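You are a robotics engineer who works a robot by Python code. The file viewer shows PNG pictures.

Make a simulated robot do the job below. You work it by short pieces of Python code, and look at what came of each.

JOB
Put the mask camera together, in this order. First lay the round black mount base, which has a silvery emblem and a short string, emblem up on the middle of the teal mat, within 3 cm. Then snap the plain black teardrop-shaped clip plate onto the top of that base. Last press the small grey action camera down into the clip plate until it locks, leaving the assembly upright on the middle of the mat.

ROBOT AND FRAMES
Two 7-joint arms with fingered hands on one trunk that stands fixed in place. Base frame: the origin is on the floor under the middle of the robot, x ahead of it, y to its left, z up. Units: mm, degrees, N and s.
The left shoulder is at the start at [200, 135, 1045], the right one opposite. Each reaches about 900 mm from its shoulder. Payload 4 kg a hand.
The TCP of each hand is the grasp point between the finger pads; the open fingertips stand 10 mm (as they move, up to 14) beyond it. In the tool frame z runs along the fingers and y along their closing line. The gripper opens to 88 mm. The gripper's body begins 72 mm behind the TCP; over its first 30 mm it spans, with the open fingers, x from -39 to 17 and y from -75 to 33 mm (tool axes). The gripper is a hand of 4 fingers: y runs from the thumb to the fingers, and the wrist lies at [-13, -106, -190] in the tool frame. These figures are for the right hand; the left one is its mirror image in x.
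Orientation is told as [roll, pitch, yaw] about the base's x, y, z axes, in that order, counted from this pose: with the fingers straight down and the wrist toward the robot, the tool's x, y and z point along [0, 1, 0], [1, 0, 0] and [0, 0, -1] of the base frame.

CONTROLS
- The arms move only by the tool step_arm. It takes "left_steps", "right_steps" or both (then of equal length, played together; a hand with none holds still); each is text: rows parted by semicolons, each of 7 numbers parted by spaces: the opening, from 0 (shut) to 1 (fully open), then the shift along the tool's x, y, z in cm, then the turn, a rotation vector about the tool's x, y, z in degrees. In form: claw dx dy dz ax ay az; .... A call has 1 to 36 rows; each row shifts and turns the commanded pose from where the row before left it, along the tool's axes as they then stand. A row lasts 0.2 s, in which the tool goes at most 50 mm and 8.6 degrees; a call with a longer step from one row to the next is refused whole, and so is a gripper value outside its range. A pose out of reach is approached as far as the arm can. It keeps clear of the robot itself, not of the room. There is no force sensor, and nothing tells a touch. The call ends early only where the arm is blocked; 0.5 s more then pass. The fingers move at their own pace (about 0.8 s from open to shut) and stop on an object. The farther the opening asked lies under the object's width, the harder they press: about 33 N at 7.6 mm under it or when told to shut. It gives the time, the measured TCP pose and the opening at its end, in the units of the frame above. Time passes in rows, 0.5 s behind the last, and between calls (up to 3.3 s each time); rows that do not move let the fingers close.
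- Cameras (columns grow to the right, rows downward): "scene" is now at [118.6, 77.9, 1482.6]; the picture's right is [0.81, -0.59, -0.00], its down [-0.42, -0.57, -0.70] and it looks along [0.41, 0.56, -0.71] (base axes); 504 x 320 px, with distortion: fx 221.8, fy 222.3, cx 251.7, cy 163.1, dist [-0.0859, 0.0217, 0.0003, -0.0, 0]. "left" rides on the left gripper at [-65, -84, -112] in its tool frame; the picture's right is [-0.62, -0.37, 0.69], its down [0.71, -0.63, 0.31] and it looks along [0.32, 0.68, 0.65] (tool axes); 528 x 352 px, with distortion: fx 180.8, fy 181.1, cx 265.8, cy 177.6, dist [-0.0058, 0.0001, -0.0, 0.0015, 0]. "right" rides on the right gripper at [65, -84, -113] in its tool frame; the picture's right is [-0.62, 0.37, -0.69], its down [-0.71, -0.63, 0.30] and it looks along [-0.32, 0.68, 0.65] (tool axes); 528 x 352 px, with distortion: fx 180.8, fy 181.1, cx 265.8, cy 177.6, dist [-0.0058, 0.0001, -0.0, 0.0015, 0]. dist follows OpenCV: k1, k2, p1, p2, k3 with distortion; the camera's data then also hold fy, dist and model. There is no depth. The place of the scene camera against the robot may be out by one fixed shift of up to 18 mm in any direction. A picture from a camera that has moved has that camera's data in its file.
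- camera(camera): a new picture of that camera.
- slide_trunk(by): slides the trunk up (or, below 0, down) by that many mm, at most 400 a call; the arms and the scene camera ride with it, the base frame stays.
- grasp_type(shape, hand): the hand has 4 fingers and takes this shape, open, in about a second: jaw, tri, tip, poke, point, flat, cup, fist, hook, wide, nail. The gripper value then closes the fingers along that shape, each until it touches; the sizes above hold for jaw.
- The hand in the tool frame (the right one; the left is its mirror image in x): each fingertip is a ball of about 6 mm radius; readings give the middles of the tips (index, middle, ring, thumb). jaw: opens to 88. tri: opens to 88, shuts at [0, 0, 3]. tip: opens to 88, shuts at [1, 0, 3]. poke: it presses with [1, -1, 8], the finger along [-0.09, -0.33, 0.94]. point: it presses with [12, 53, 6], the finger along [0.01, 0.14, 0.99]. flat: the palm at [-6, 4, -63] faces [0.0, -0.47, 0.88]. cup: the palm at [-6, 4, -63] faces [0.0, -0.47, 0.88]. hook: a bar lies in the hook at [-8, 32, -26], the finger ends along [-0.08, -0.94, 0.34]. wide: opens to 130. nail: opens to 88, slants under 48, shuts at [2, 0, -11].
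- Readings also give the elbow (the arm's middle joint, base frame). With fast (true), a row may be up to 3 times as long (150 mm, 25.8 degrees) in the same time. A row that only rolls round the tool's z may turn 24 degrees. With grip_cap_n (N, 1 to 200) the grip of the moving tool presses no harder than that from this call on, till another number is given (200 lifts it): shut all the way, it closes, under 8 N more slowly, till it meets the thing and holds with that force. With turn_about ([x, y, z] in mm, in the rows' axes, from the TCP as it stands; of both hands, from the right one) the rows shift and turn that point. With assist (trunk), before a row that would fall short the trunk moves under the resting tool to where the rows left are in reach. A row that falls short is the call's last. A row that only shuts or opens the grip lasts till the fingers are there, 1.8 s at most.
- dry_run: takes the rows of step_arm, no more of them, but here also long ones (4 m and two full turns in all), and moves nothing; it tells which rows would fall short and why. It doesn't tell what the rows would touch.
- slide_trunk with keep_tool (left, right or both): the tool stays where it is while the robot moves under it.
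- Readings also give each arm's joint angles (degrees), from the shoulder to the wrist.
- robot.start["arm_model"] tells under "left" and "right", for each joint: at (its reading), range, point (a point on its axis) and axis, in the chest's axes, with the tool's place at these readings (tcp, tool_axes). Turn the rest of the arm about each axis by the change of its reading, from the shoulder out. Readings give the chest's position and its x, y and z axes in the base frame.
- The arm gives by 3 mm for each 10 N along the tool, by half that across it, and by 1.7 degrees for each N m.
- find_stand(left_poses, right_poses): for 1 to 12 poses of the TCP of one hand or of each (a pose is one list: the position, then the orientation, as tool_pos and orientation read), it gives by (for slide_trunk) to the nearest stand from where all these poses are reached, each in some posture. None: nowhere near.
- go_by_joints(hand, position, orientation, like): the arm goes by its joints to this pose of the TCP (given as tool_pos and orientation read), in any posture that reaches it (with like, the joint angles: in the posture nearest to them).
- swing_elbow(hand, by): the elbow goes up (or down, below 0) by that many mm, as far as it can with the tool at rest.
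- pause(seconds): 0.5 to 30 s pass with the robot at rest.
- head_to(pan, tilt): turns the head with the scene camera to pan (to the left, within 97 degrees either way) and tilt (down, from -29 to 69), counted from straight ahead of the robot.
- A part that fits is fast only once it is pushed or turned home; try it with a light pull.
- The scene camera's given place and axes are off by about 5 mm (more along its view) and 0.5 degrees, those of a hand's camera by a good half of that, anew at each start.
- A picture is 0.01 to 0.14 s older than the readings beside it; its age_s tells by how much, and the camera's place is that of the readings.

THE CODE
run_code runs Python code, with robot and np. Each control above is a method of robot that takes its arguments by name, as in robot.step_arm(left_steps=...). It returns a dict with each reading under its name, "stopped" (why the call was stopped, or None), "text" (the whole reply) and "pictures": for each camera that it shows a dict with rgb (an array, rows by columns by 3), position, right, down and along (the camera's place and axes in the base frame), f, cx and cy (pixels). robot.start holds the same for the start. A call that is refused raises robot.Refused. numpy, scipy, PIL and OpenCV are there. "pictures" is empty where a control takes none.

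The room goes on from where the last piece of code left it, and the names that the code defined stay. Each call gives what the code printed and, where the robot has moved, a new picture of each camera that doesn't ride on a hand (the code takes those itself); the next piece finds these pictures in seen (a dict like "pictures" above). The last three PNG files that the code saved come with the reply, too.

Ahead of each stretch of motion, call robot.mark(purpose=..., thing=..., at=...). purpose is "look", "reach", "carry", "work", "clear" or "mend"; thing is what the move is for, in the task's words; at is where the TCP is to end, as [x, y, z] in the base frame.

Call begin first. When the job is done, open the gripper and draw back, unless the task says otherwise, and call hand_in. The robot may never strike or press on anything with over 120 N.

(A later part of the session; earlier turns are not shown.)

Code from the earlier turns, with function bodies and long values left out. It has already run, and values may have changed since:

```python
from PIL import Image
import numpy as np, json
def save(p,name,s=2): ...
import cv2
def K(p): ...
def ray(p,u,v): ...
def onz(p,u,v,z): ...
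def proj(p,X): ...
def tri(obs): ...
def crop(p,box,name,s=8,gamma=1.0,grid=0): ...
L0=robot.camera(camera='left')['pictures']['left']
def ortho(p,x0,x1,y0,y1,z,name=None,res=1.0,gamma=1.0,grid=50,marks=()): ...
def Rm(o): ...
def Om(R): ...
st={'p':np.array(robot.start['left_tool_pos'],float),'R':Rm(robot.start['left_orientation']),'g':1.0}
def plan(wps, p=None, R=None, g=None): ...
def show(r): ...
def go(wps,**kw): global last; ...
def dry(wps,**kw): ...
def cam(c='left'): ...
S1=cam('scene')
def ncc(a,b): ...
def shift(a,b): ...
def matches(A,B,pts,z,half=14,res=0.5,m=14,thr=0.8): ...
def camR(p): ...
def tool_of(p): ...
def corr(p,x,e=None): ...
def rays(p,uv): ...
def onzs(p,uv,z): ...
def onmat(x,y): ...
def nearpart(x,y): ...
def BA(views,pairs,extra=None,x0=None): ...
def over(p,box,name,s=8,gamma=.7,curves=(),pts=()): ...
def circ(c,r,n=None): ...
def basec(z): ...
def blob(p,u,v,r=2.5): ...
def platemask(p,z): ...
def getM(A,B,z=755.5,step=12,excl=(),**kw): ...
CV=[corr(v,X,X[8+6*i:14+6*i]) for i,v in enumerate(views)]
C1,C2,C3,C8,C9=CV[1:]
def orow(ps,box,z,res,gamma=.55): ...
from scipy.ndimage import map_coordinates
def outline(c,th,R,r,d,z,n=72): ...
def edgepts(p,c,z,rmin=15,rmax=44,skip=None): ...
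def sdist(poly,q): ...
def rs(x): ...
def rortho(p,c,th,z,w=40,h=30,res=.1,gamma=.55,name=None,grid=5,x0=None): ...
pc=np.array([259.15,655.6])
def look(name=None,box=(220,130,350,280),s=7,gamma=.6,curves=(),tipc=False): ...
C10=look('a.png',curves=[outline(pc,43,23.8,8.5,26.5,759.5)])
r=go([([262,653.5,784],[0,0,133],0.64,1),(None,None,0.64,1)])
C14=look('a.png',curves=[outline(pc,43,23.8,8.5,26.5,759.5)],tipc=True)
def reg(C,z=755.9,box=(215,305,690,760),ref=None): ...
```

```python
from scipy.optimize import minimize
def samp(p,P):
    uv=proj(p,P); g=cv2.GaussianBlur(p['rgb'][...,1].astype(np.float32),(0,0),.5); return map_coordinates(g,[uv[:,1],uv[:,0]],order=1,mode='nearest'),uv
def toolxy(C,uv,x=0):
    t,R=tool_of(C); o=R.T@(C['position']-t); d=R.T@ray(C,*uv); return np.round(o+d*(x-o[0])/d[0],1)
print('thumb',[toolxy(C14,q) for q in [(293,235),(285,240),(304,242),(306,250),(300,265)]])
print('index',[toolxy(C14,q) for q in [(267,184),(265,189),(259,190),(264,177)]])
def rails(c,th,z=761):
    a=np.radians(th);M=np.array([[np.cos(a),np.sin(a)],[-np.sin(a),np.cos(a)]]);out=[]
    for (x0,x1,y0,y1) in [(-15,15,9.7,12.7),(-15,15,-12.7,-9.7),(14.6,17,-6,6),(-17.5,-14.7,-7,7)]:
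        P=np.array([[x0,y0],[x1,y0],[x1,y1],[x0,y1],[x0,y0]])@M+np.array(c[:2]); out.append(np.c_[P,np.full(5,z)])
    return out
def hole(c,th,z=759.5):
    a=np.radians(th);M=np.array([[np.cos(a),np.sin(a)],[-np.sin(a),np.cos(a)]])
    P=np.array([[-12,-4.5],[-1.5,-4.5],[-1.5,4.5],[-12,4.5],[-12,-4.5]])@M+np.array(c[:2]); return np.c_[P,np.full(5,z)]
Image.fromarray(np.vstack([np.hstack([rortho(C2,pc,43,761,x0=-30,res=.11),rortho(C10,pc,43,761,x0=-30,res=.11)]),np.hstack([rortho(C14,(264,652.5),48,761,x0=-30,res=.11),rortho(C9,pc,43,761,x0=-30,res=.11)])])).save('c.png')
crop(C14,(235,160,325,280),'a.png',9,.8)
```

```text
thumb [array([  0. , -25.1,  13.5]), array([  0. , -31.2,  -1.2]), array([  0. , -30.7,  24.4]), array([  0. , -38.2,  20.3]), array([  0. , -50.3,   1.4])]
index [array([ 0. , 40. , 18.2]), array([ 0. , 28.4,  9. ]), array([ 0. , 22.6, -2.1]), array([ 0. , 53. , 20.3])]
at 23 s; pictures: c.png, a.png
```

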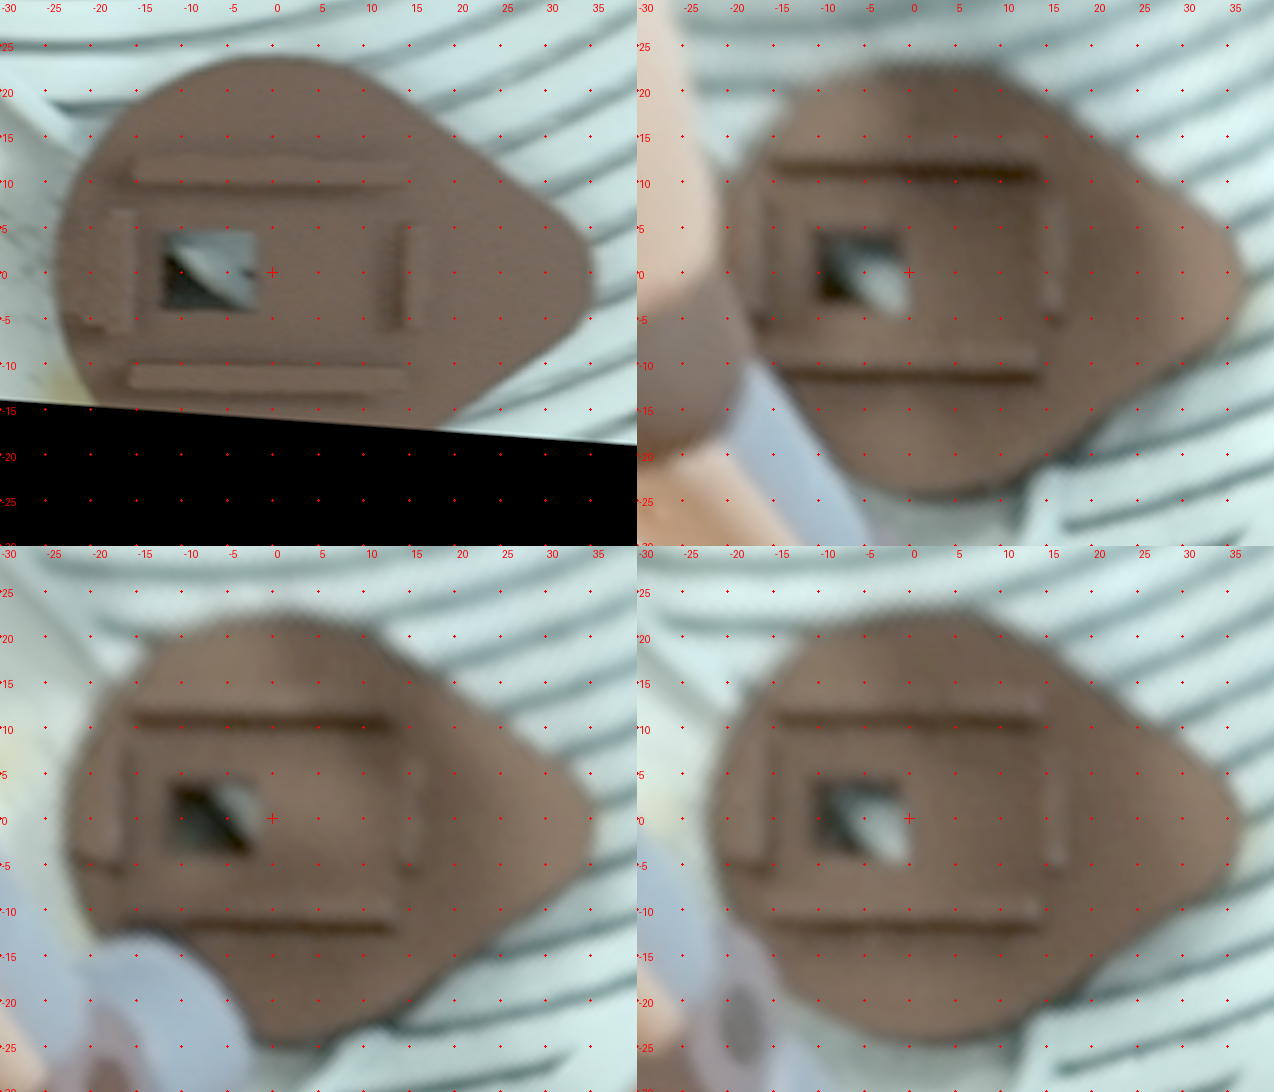

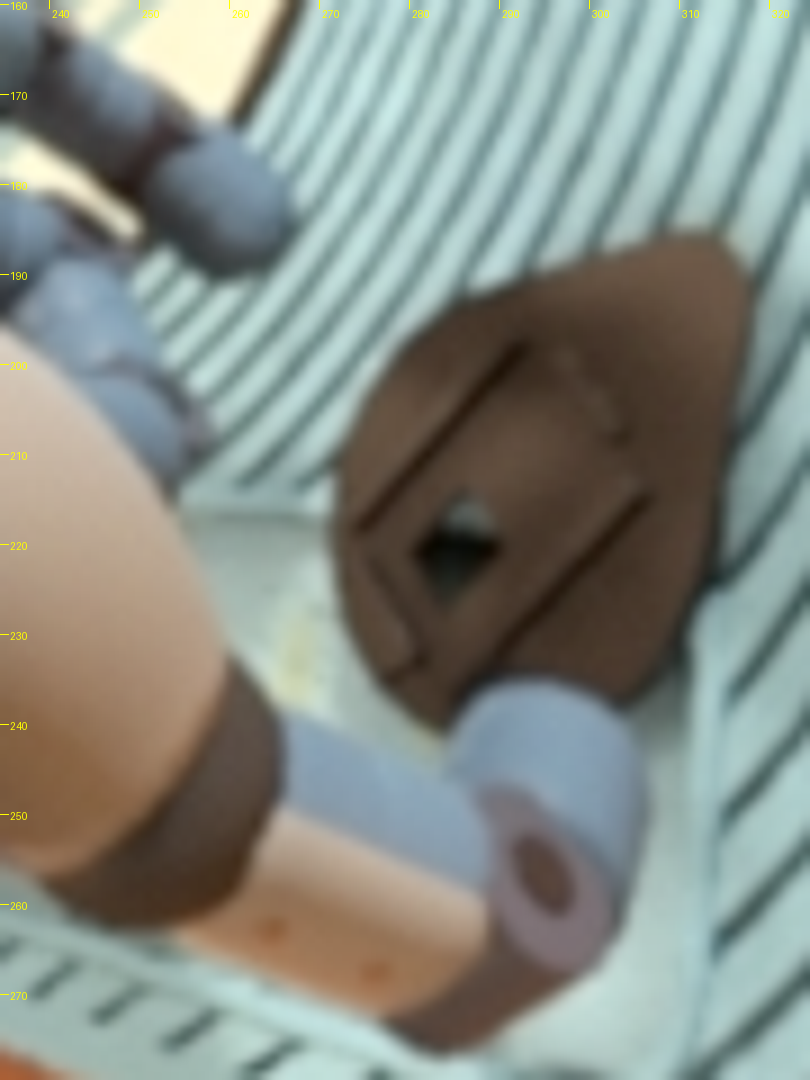

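```python
pc=np.array([263.3,651.8])
robot.mark(purpose='reach',thing='black teardrop-shaped clip plate',at=[262,653,765])
r=go([([263.9,652.3,772],None,0.64,2),([263.9,652.3,766],None,0.64,2,.5)])
C15=look('a.png',curves=[outline(pc,48,23.8,8.5,26.5,759.5)])
ortho(C15,200,320,600,720,755.9,'b.png',res=.13,gamma=.8,grid=10)
```

```text
t 23.8 stop None pos [263.9, 649.6, 765.5] ori [-0.2, -0.1, 133.1] w 56.9 | cmd [263.9 652.3 766. ] [  0.   0. 133.] g 0.64
  tips [[-0.6, 34.8, -6.4], [7.1, -2.7, -40.1], [21.3, -6.7, -45.6], [0.2, -34.6, -5.7]] joints [45.9, 58.4, -36.5, 109.2, 133.9, -5.4, -64.5] elbow [408.6, 383.1, 1209.7] chest [200.8, 0.6, 1044.6]
tool [262.26 652.02 766.21] [-1.40e-01 -7.00e-02  1.33e+02] err [-1.64 -0.28  0.21]
at 24 s; pictures: scene, a.png, b.png
```

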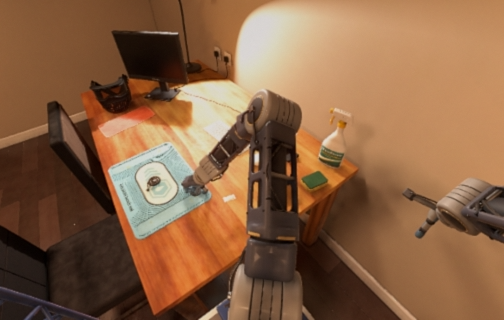

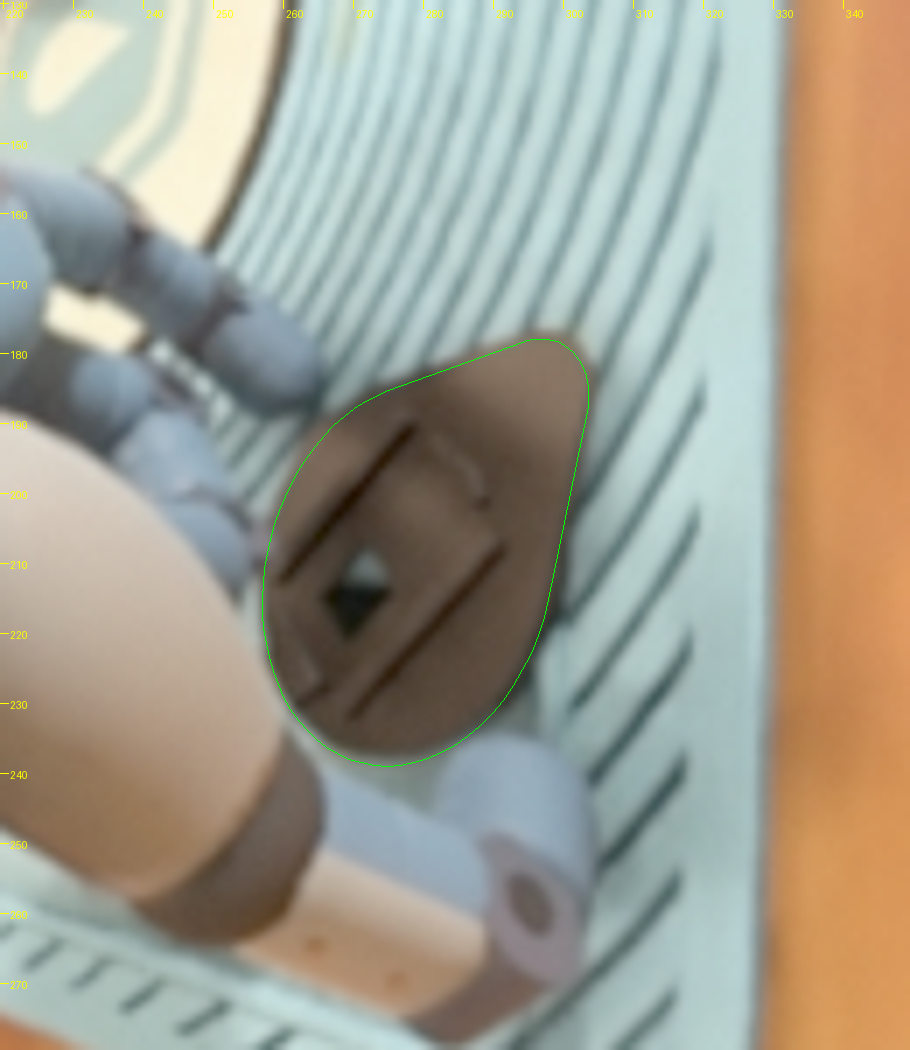

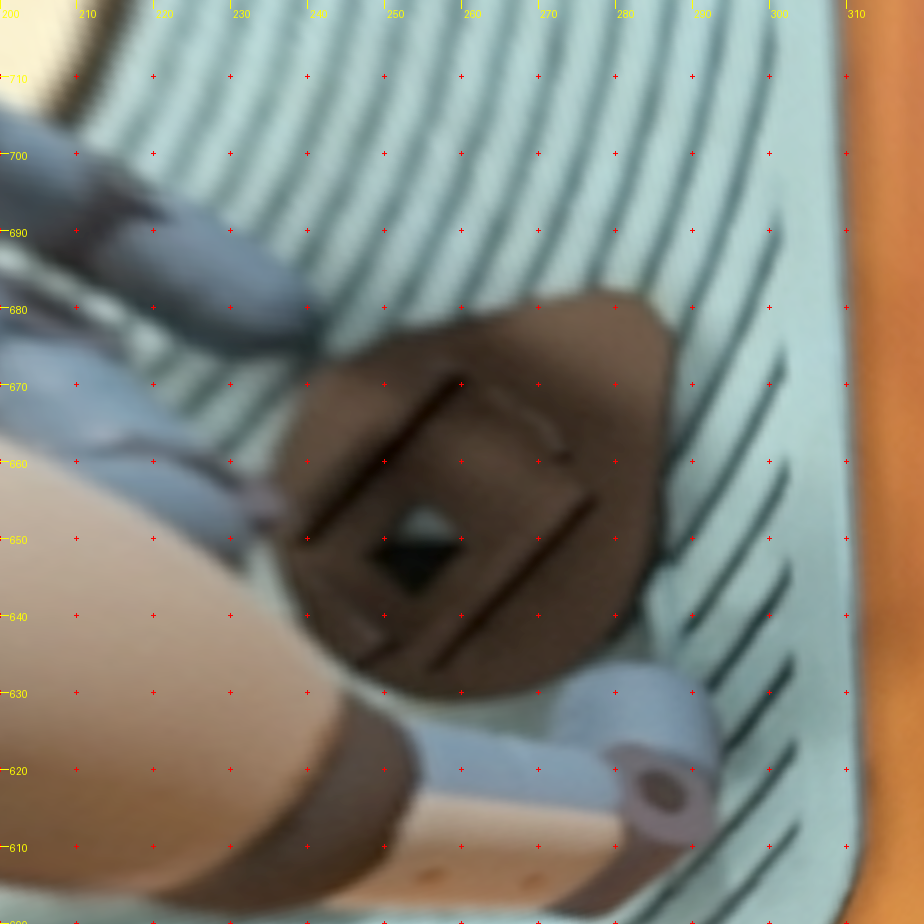

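```python
r=go([([263.9,652.3,764.8],None,0.64,1),(None,None,0.0,1),(None,None,0.0,3)],grip_cap_n=5)
C16=look('a.png',curves=[outline(pc,48,23.8,8.5,26.5,759.5)])
ortho(C16,200,320,600,720,755.9,'b.png',res=.13,gamma=.8,grid=10)
```

```text
t 26.7 stop None pos [264.3, 650.0, 765.6] ori [-0.2, 0.0, 133.1] w 19.8 | cmd [263.9 652.3 764.8] [  0.   0. 133.] g 0.00
  tips [[-2.4, 15.4, -10.1], [6.8, -3.0, -45.7], [22.0, -6.1, -52.1], [-1.8, -17.8, -10.5]] joints [46.1, 58.4, -36.3, 109.1, 133.9, -5.6, -64.6] elbow [406.9, 386.0, 1210.2] chest [200.8, 0.6, 1044.6]
tool [262.63 652.4  766.24] [-1.3000e-01 -2.0000e-02  1.3296e+02] err [-1.27  0.1   1.44]
at 27 s; pictures: scene, a.png, b.png
```

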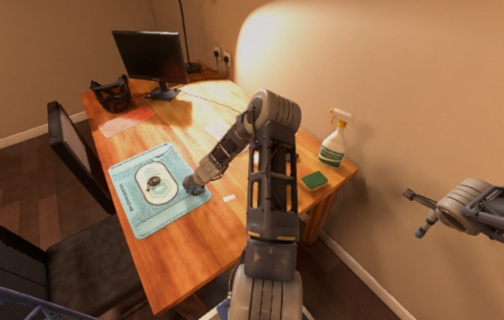

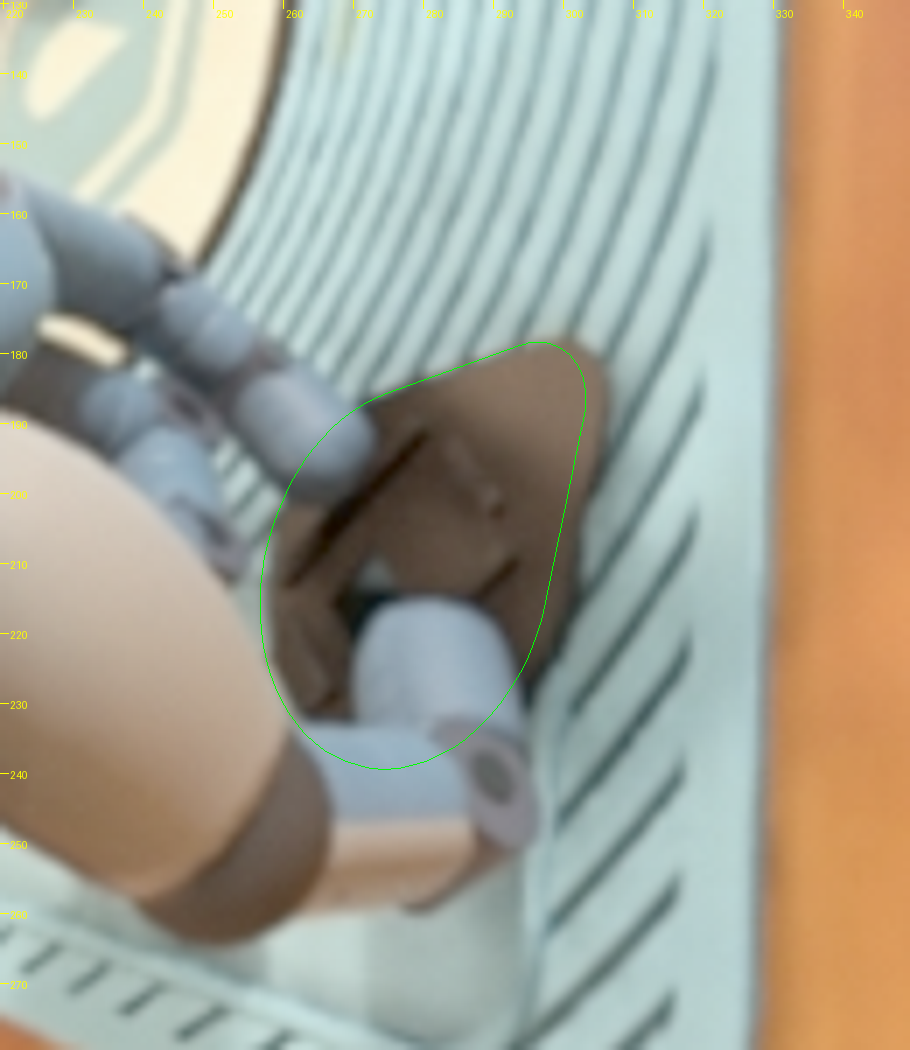

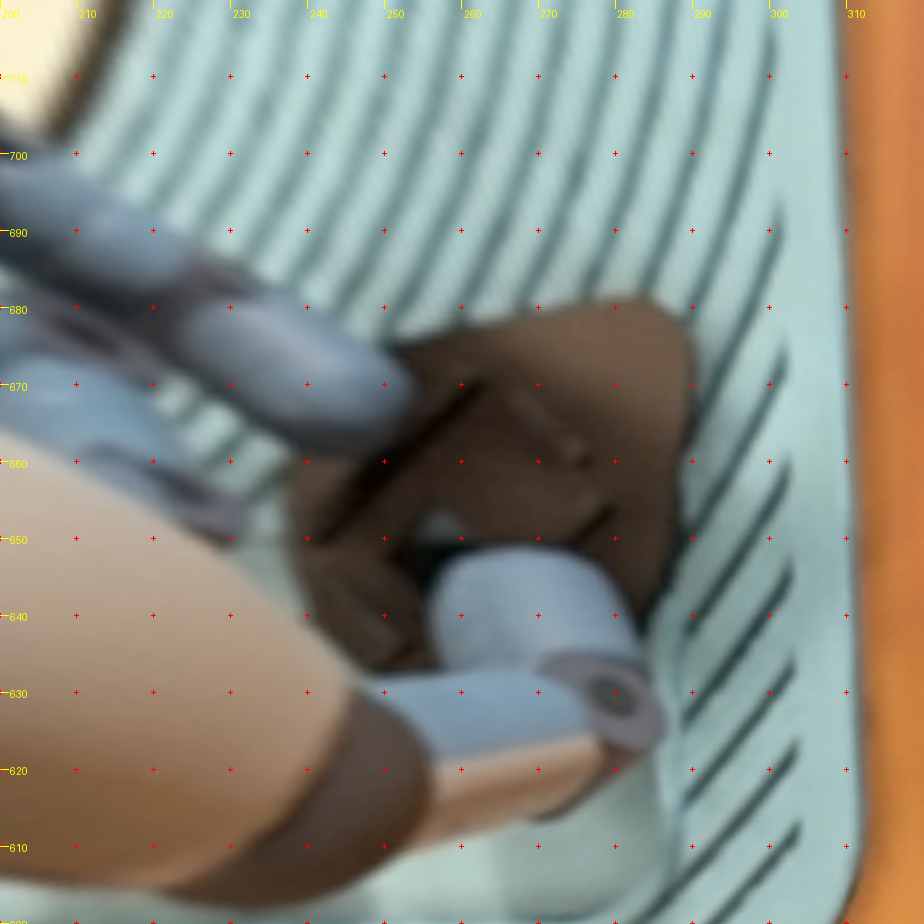

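```python
robot.mark(purpose='mend',thing='black teardrop-shaped clip plate',at=[265,652,761])
r=go([([264.5,652.3,769.5],None,0.3,1),([265.6,652,770],None,0.66,1),(None,None,0.66,2)],grip_cap_n=15)
C17=look('a.png',curves=[outline(pc,48,23.8,8.5,26.5,759.5)])
Image.fromarray(np.hstack([rortho(C10,(259.15,655.6),43,761,x0=-30,res=.11),rortho(C17,(265.3,651.6),47,761,x0=-30,res=.11)])).save('c.png')
```

```text
t 28.0 stop None pos [265.0, 651.9, 770.0] ori [-0.2, 0.0, 133.1] w 57.9 | cmd [265.6 652.  770. ] [  0.   0. 133.] g 0.66
  tips [[0.2, 34.8, -4.8], [6.8, -2.7, -40.0], [20.8, -6.0, -46.9], [-0.5, -36.3, -5.4]] joints [46.1, 57.6, -36.1, 109.3, 133.6, -6.2, -64.7] elbow [408.4, 379.3, 1213.0] chest [200.8, 0.7, 1044.6]
tool [263.92 653.49 771.44] [ -0.2   -0.   133.06] err [-1.68  1.49  1.44]
at 28 s; pictures: scene, a.png, c.png
```

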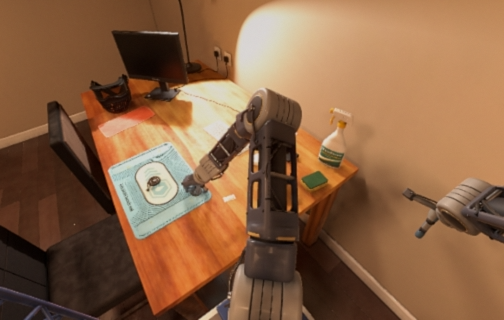

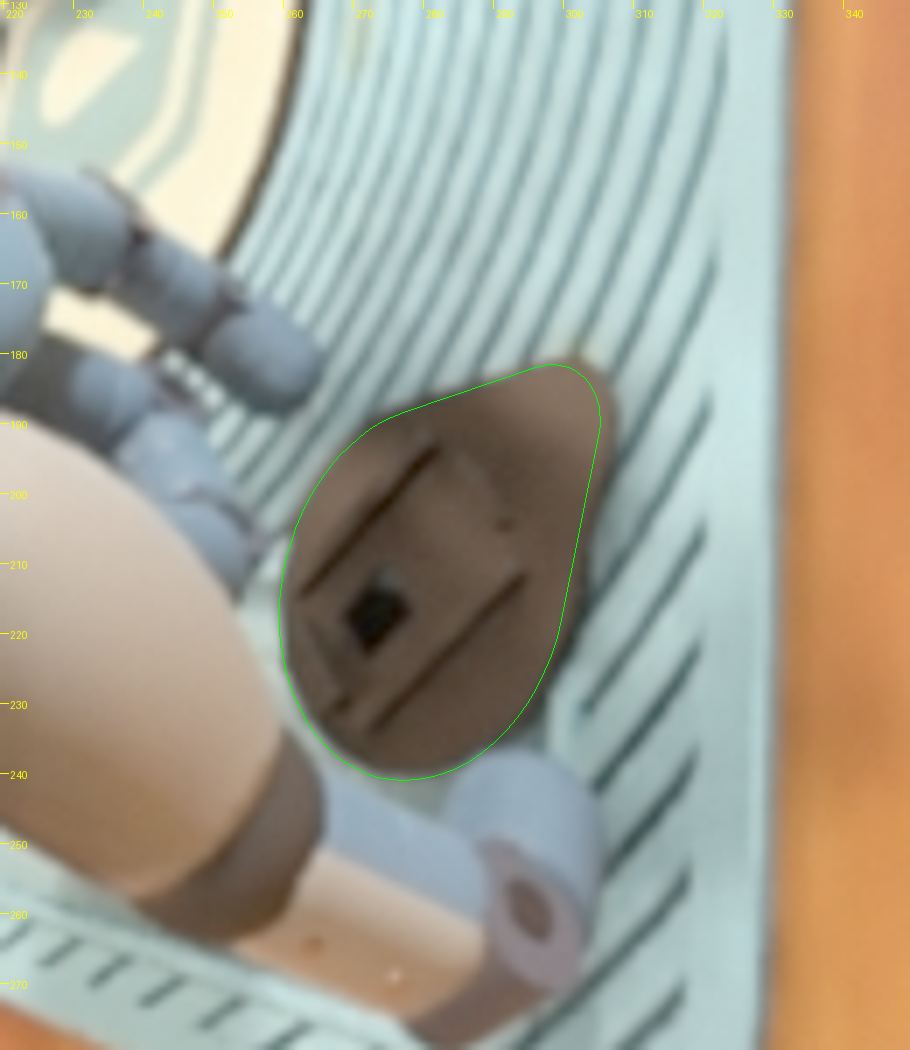

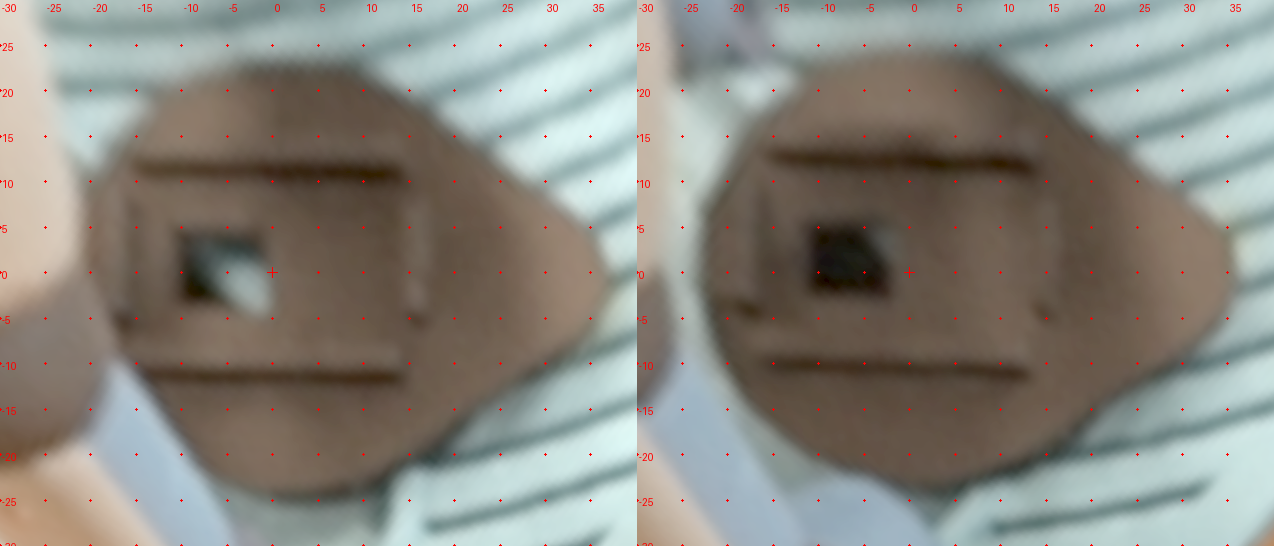

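```python
pc=np.array([263.95,651.6])
r=go([([265.1,650.9,761],None,0.66,3,.5)])
C18=look('a.png',curves=[outline(pc,46,23.8,8.5,26.5,759.5)])
ortho(C18,200,320,600,720,755.9,'b.png',res=.13,gamma=.8,grid=10)
```

```text
t 29.1 stop None pos [265.1, 650.3, 765.7] ori [-0.2, 0.3, 133.2] w 57.1 | cmd [265.1 650.9 761. ] [  0.   0. 133.] g 0.66
  tips [[0.2, 34.8, -4.8], [6.8, -2.7, -40.0], [20.8, -6.0, -46.9], [1.1, -35.0, -6.4]] joints [46.3, 58.2, -35.9, 109.1, 133.4, -5.8, -64.1] elbow [405.8, 380.9, 1212.7] chest [200.7, 0.4, 1044.8]
tool [264.59 653.04 765.85] [ -0.28   0.27 133.1 ] err [-0.51  2.14  4.85]
at 29 s; pictures: scene, a.png, b.png
```

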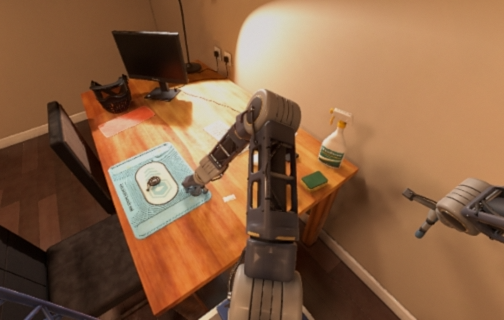

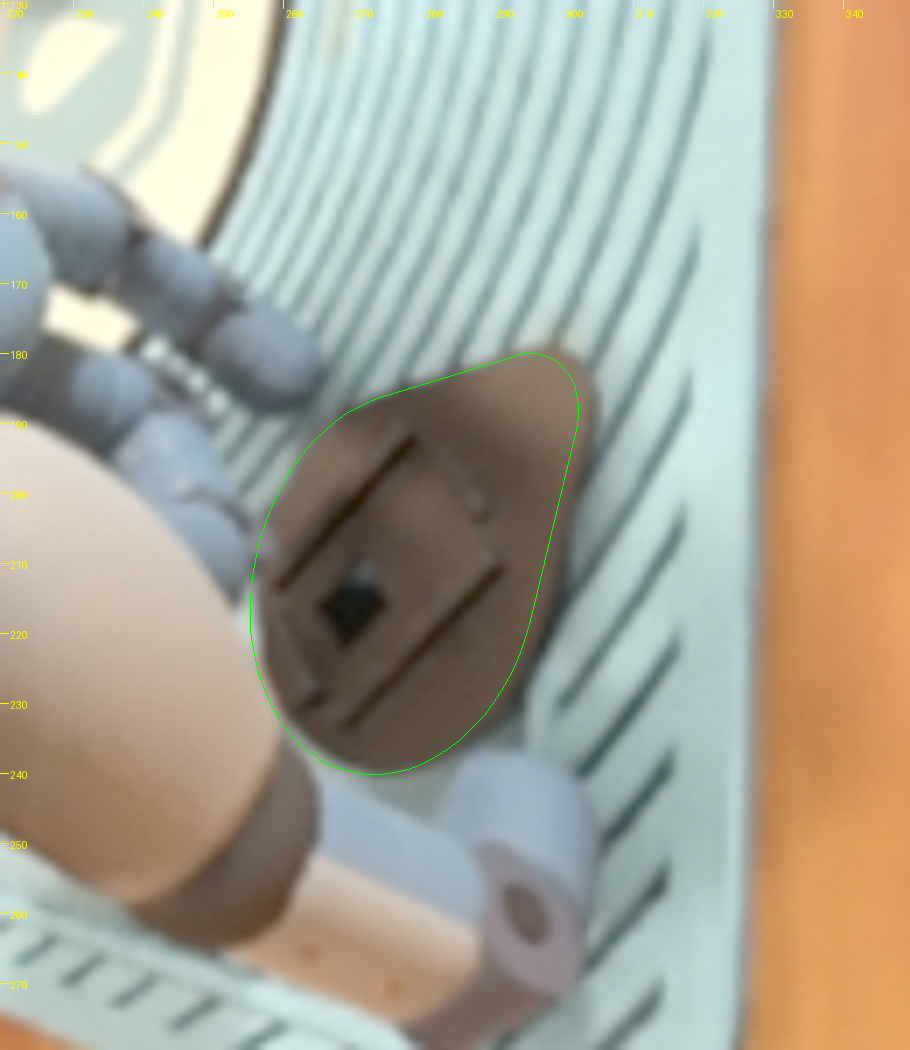

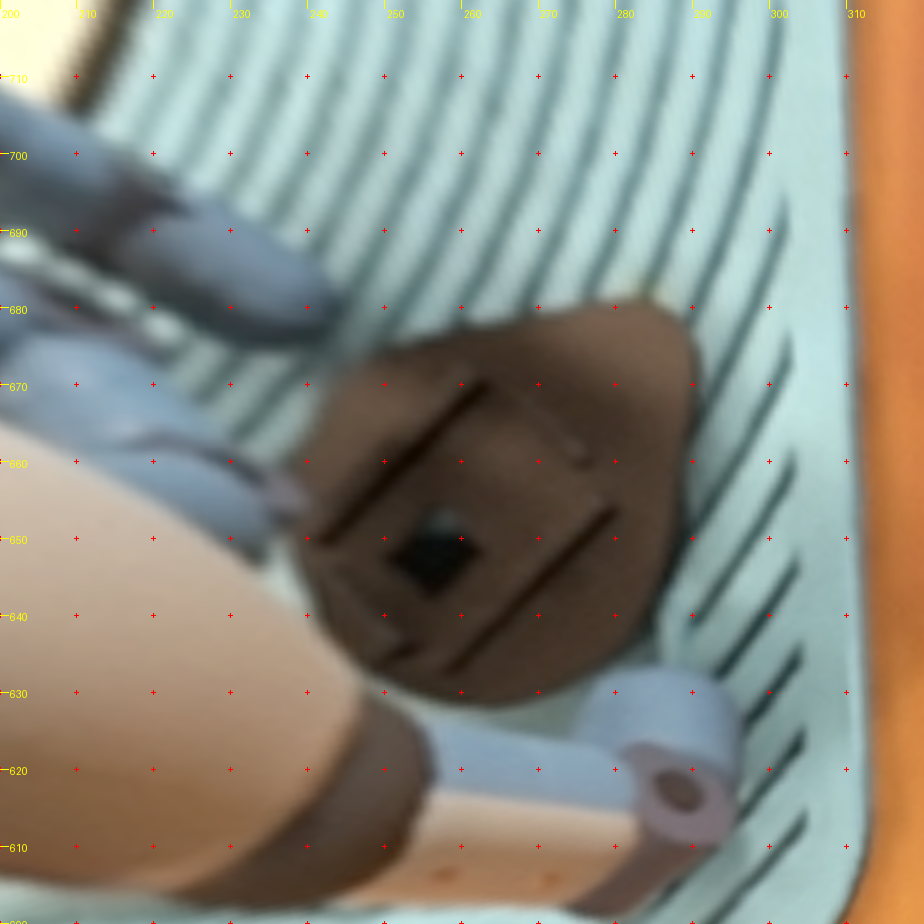

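```python
r=go([([265.1,650.9,761],[0,2.5,133],0.66,1)])
C19=look('a.png',curves=[outline(pc,46,23.8,8.5,26.5,759.5)])
ortho(C19,200,320,600,720,755.9,'b.png',res=.13,gamma=.8,grid=10)
```

```text
t 29.8 stop None pos [262.9, 652.2, 765.6] ori [-0.3, 1.5, 133.3] w 57.8 | cmd [265.1 650.9 761. ] [  0.    2.5 133. ] g 0.66
  tips [[0.1, 32.4, -6.8], [6.8, -2.7, -40.0], [20.8, -6.0, -46.9], [-0.1, -36.6, -5.2]] joints [48.9, 57.0, -33.5, 108.4, 132.9, -6.8, -65.3] elbow [394.2, 390.8, 1214.7] chest [200.7, 0.3, 1044.7]
tool [264.3  653.23 766.46] [ -0.44   1.53 133.15] err [-0.8   2.33  5.46]
at 30 s; pictures: scene, a.png, b.png
```

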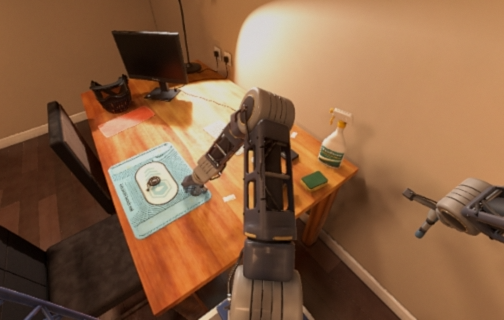

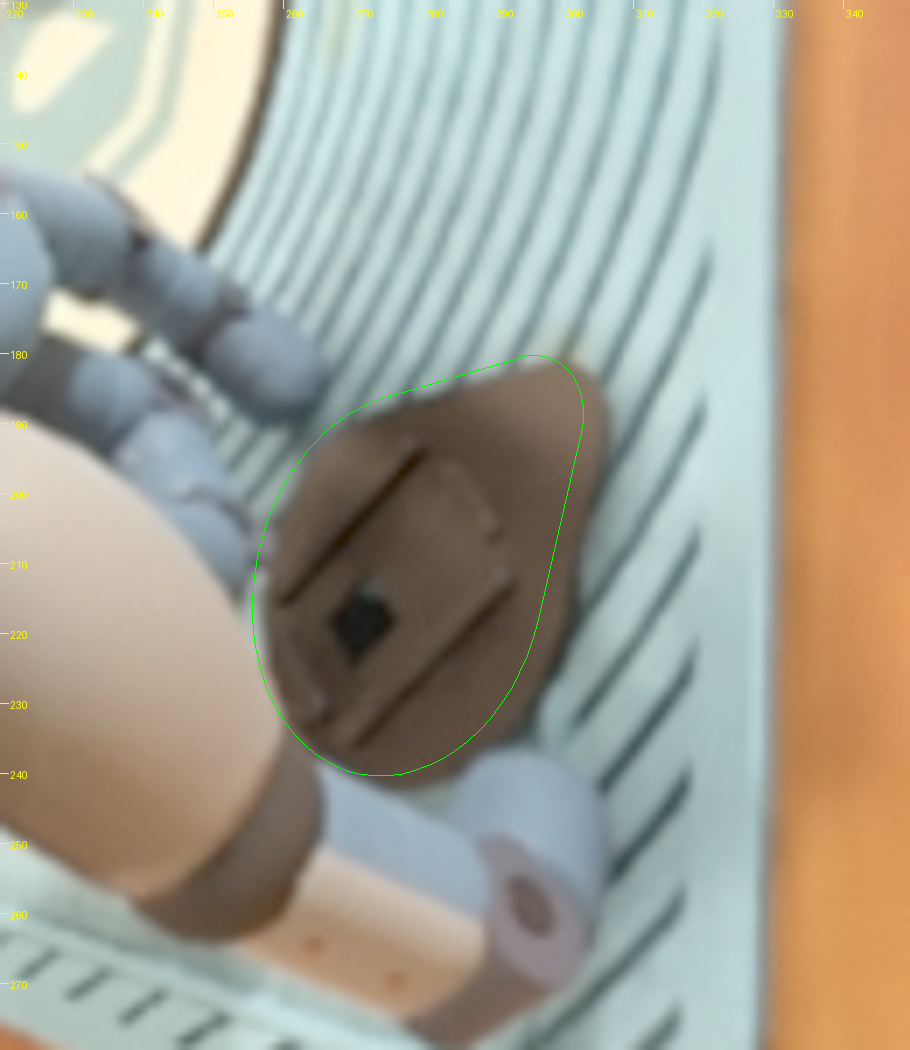

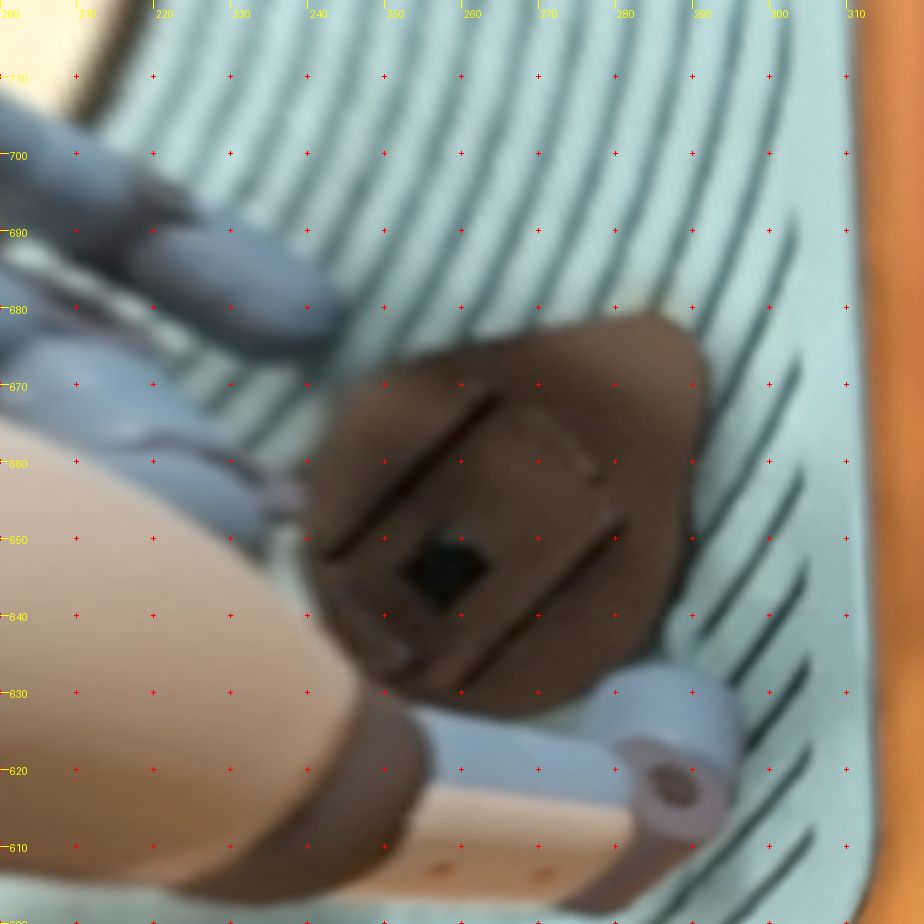

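```python
robot.mark(purpose='reach',thing='black teardrop-shaped clip plate',at=[265,651,763])
r=go([([265.1,650.9,761.7],[0,2.0,133],0.0,1),(None,None,0.0,1),(None,None,0.0,2)],grip_cap_n=6)
C20=look('a.png',curves=[outline(pc,46,23.8,8.5,26.5,759.5)])
ortho(C20,200,320,600,720,755.9,'b.png',res=.13,gamma=.8,grid=10)
```

```text
t 31.1 stop None pos [262.9, 647.6, 763.8] ori [0.0, 1.9, 133.2] w 42.6 | cmd [265.1 650.9 761.7] [  0.   2. 133.] g 0.00
  tips [[0.1, 27.1, -9.8], [6.6, -3.1, -43.7], [21.1, -5.3, -50.2], [-1.1, -28.7, -10.6]] joints [49.1, 57.1, -33.1, 108.8, 132.7, -6.6, -65.4] elbow [394.4, 386.1, 1215.6] chest [200.8, 0.6, 1044.6]
tool [263.08 650.41 763.5 ] [ -0.2    2.04 133.07] err [-2.02 -0.49  1.8 ]
at 31 s; pictures: scene, a.png, b.png
```

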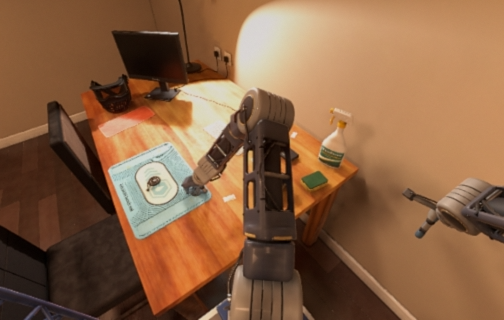

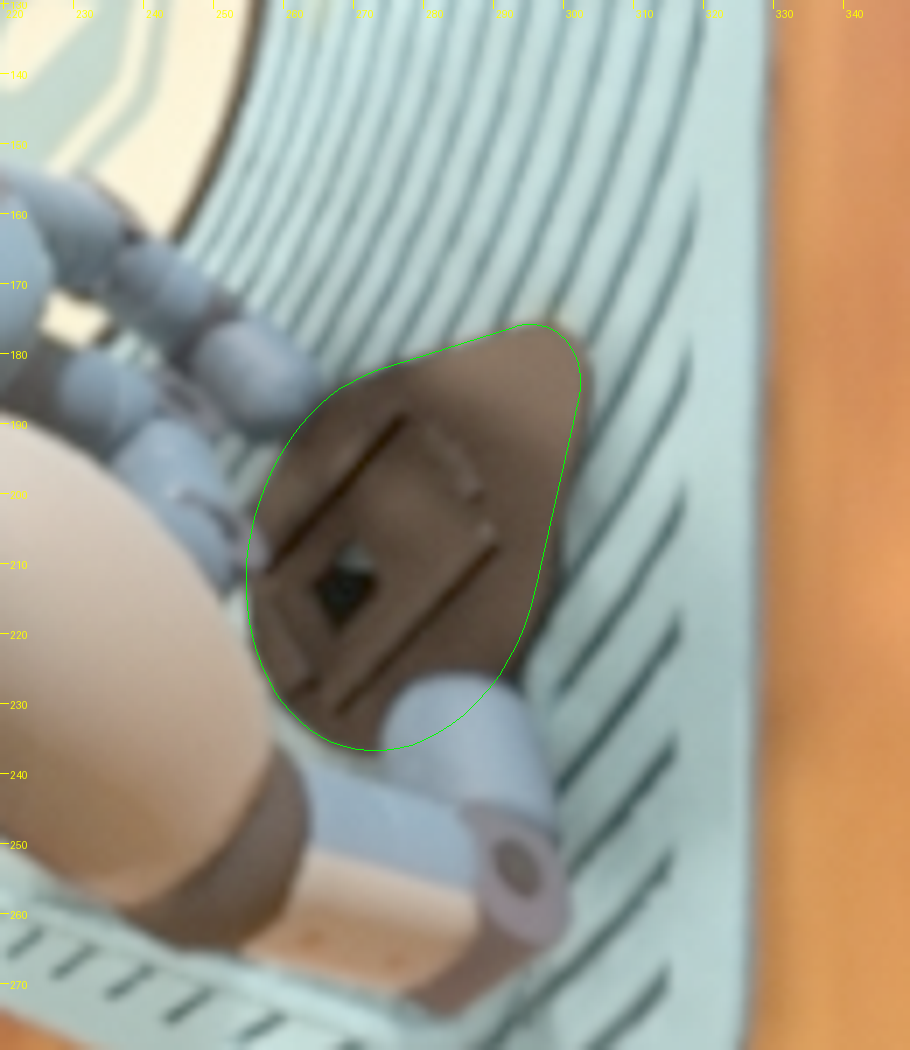

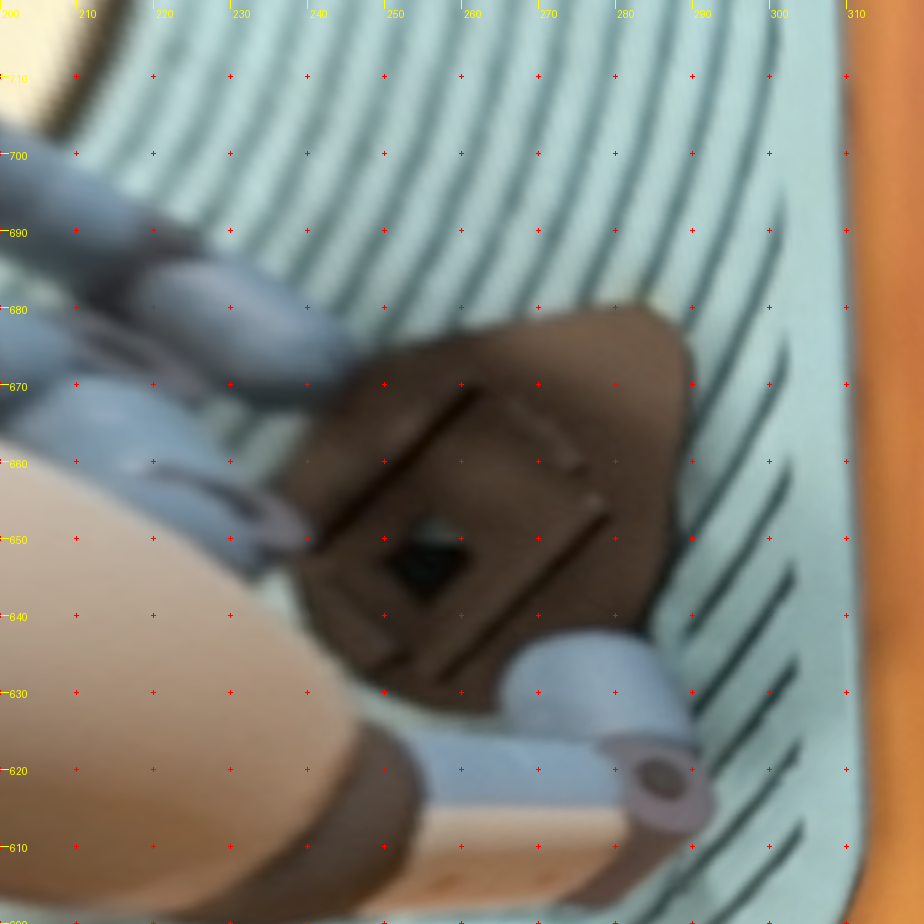

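```python
robot.mark(purpose='carry',thing='black teardrop-shaped clip plate',at=[143,802,780])
r=go([([265.1,650.9,773],None,0.0,2)])
C21=look('a.png',curves=[outline(pc,46,23.8,8.5,26.5,759.5)])
```

```text
t 31.8 stop None pos [261.7, 648.6, 772.9] ori [0.0, 1.9, 133.2] w 42.3 | cmd [265.1 650.9 773. ] [  0.   2. 133.] g 0.00
  tips [[0.1, 27.1, -9.8], [6.8, -1.7, -49.3], [20.9, -5.2, -53.5], [-0.1, -27.7, -10.5]] joints [49.9, 55.1, -32.3, 109.2, 132.0, -7.8, -66.0] elbow [386.8, 387.8, 1227.6] chest [200.7, 0.6, 1044.6]
tool [261.68 650.39 772.4 ] [ -0.23   2.02 133.12] err [-3.42 -0.51 -0.6 ]
at 32 s; pictures: scene, a.png
```

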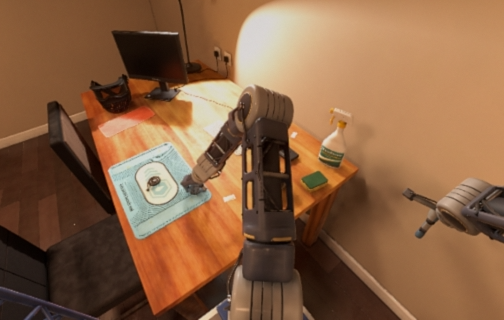

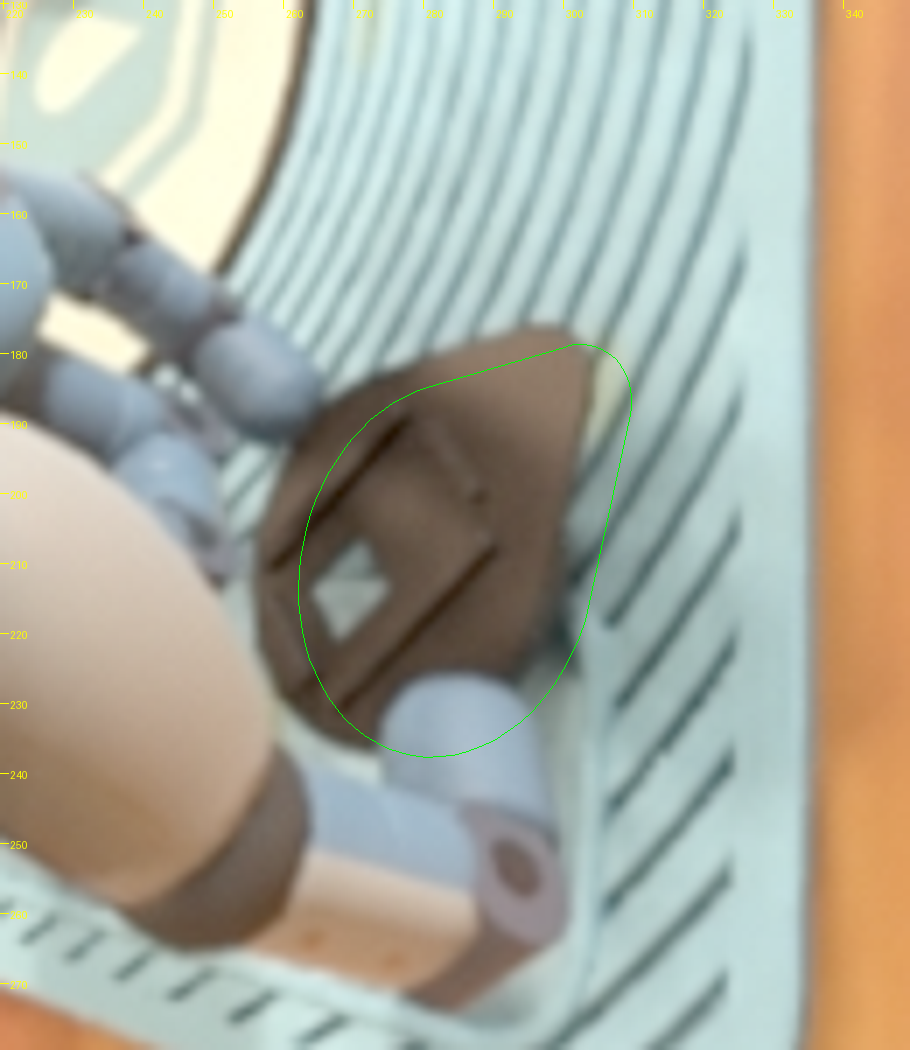

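```python
S21=cam('scene')
crop(S21,(260,162,300,202),'a.png',22,.7,grid=5)
crop(L0,(288,125,342,170),'b.png',18,.6,grid=5)
C0=CV[0]
# scene camera offset from table features
for nm,a,b in [('top label',(282.3,175.6),(302.8,141.7)),('red',(279.7,183.3),(315.2,143.6)),('yellow',(275.3,184.2),(315.7,151.3)),('hood glint',(273.7,187.7),(322.6,154)),('sponge corner',(310.2,188),(304,122))]:
    print(nm,tri([(S1,*a),(C0,*b)]))
for yaw in (-72,108):
    print(yaw,robot.find_stand(left_poses=[[560,470,790,0,0,yaw],[560,470,880,0,0,yaw]])['text'])
for yaws in ([90,50,10,-30,-72],[108]):
    wp=[([265,651,850],None,None,1)]+[([265+(560-265)*(i+1)/len(yaws),651+(470-651)*(i+1)/len(yaws),870],[0,0,y],None,1) for i,y in enumerate(yaws)]+[([560,470,790],None,None,1)]
    dry(wp)
```

```text
top label (array([556.87238878, 471.4981119 , 821.17687297]), [array([-0.2,  0.7]), array([-1.1, -0.3])])
red (array([530.7553808 , 455.33333903, 810.88677781]), [array([-0.1,  0.2]), array([-0.4, -0.1])])
yellow (array([519.24447667, 466.96345919, 803.480319  ]), [array([-0.,  0.]), array([-0., -0.])])
hood glint (array([506.82345872, 461.58352507, 795.19118957]), [array([-0.1,  0.2]), array([-0.4, -0.2])])
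sponge corner (array([700.3278582 , 423.14645313, 710.85264295]), [array([ 0.6, -3.3]), array([4.7, 0.8])])
-72 by: 0.0
108 by: 0.0
every row is in reach
left fingertips at the last pose, as now bent (base frame): [[567.0, 444.0, 800.0], [565.0, 474.0, 840.0], [577.0, 481.0, 845.0], [550.0, 496.0, 802.0]]
every row is in reach
left fingertips at the last pose, as now bent (base frame): [[550.0, 496.0, 800.0], [553.0, 466.0, 839.0], [540.0, 459.0, 844.0], [567.0, 443.0, 801.0]]
at 32 s; pictures: scene, a.png, b.png
```

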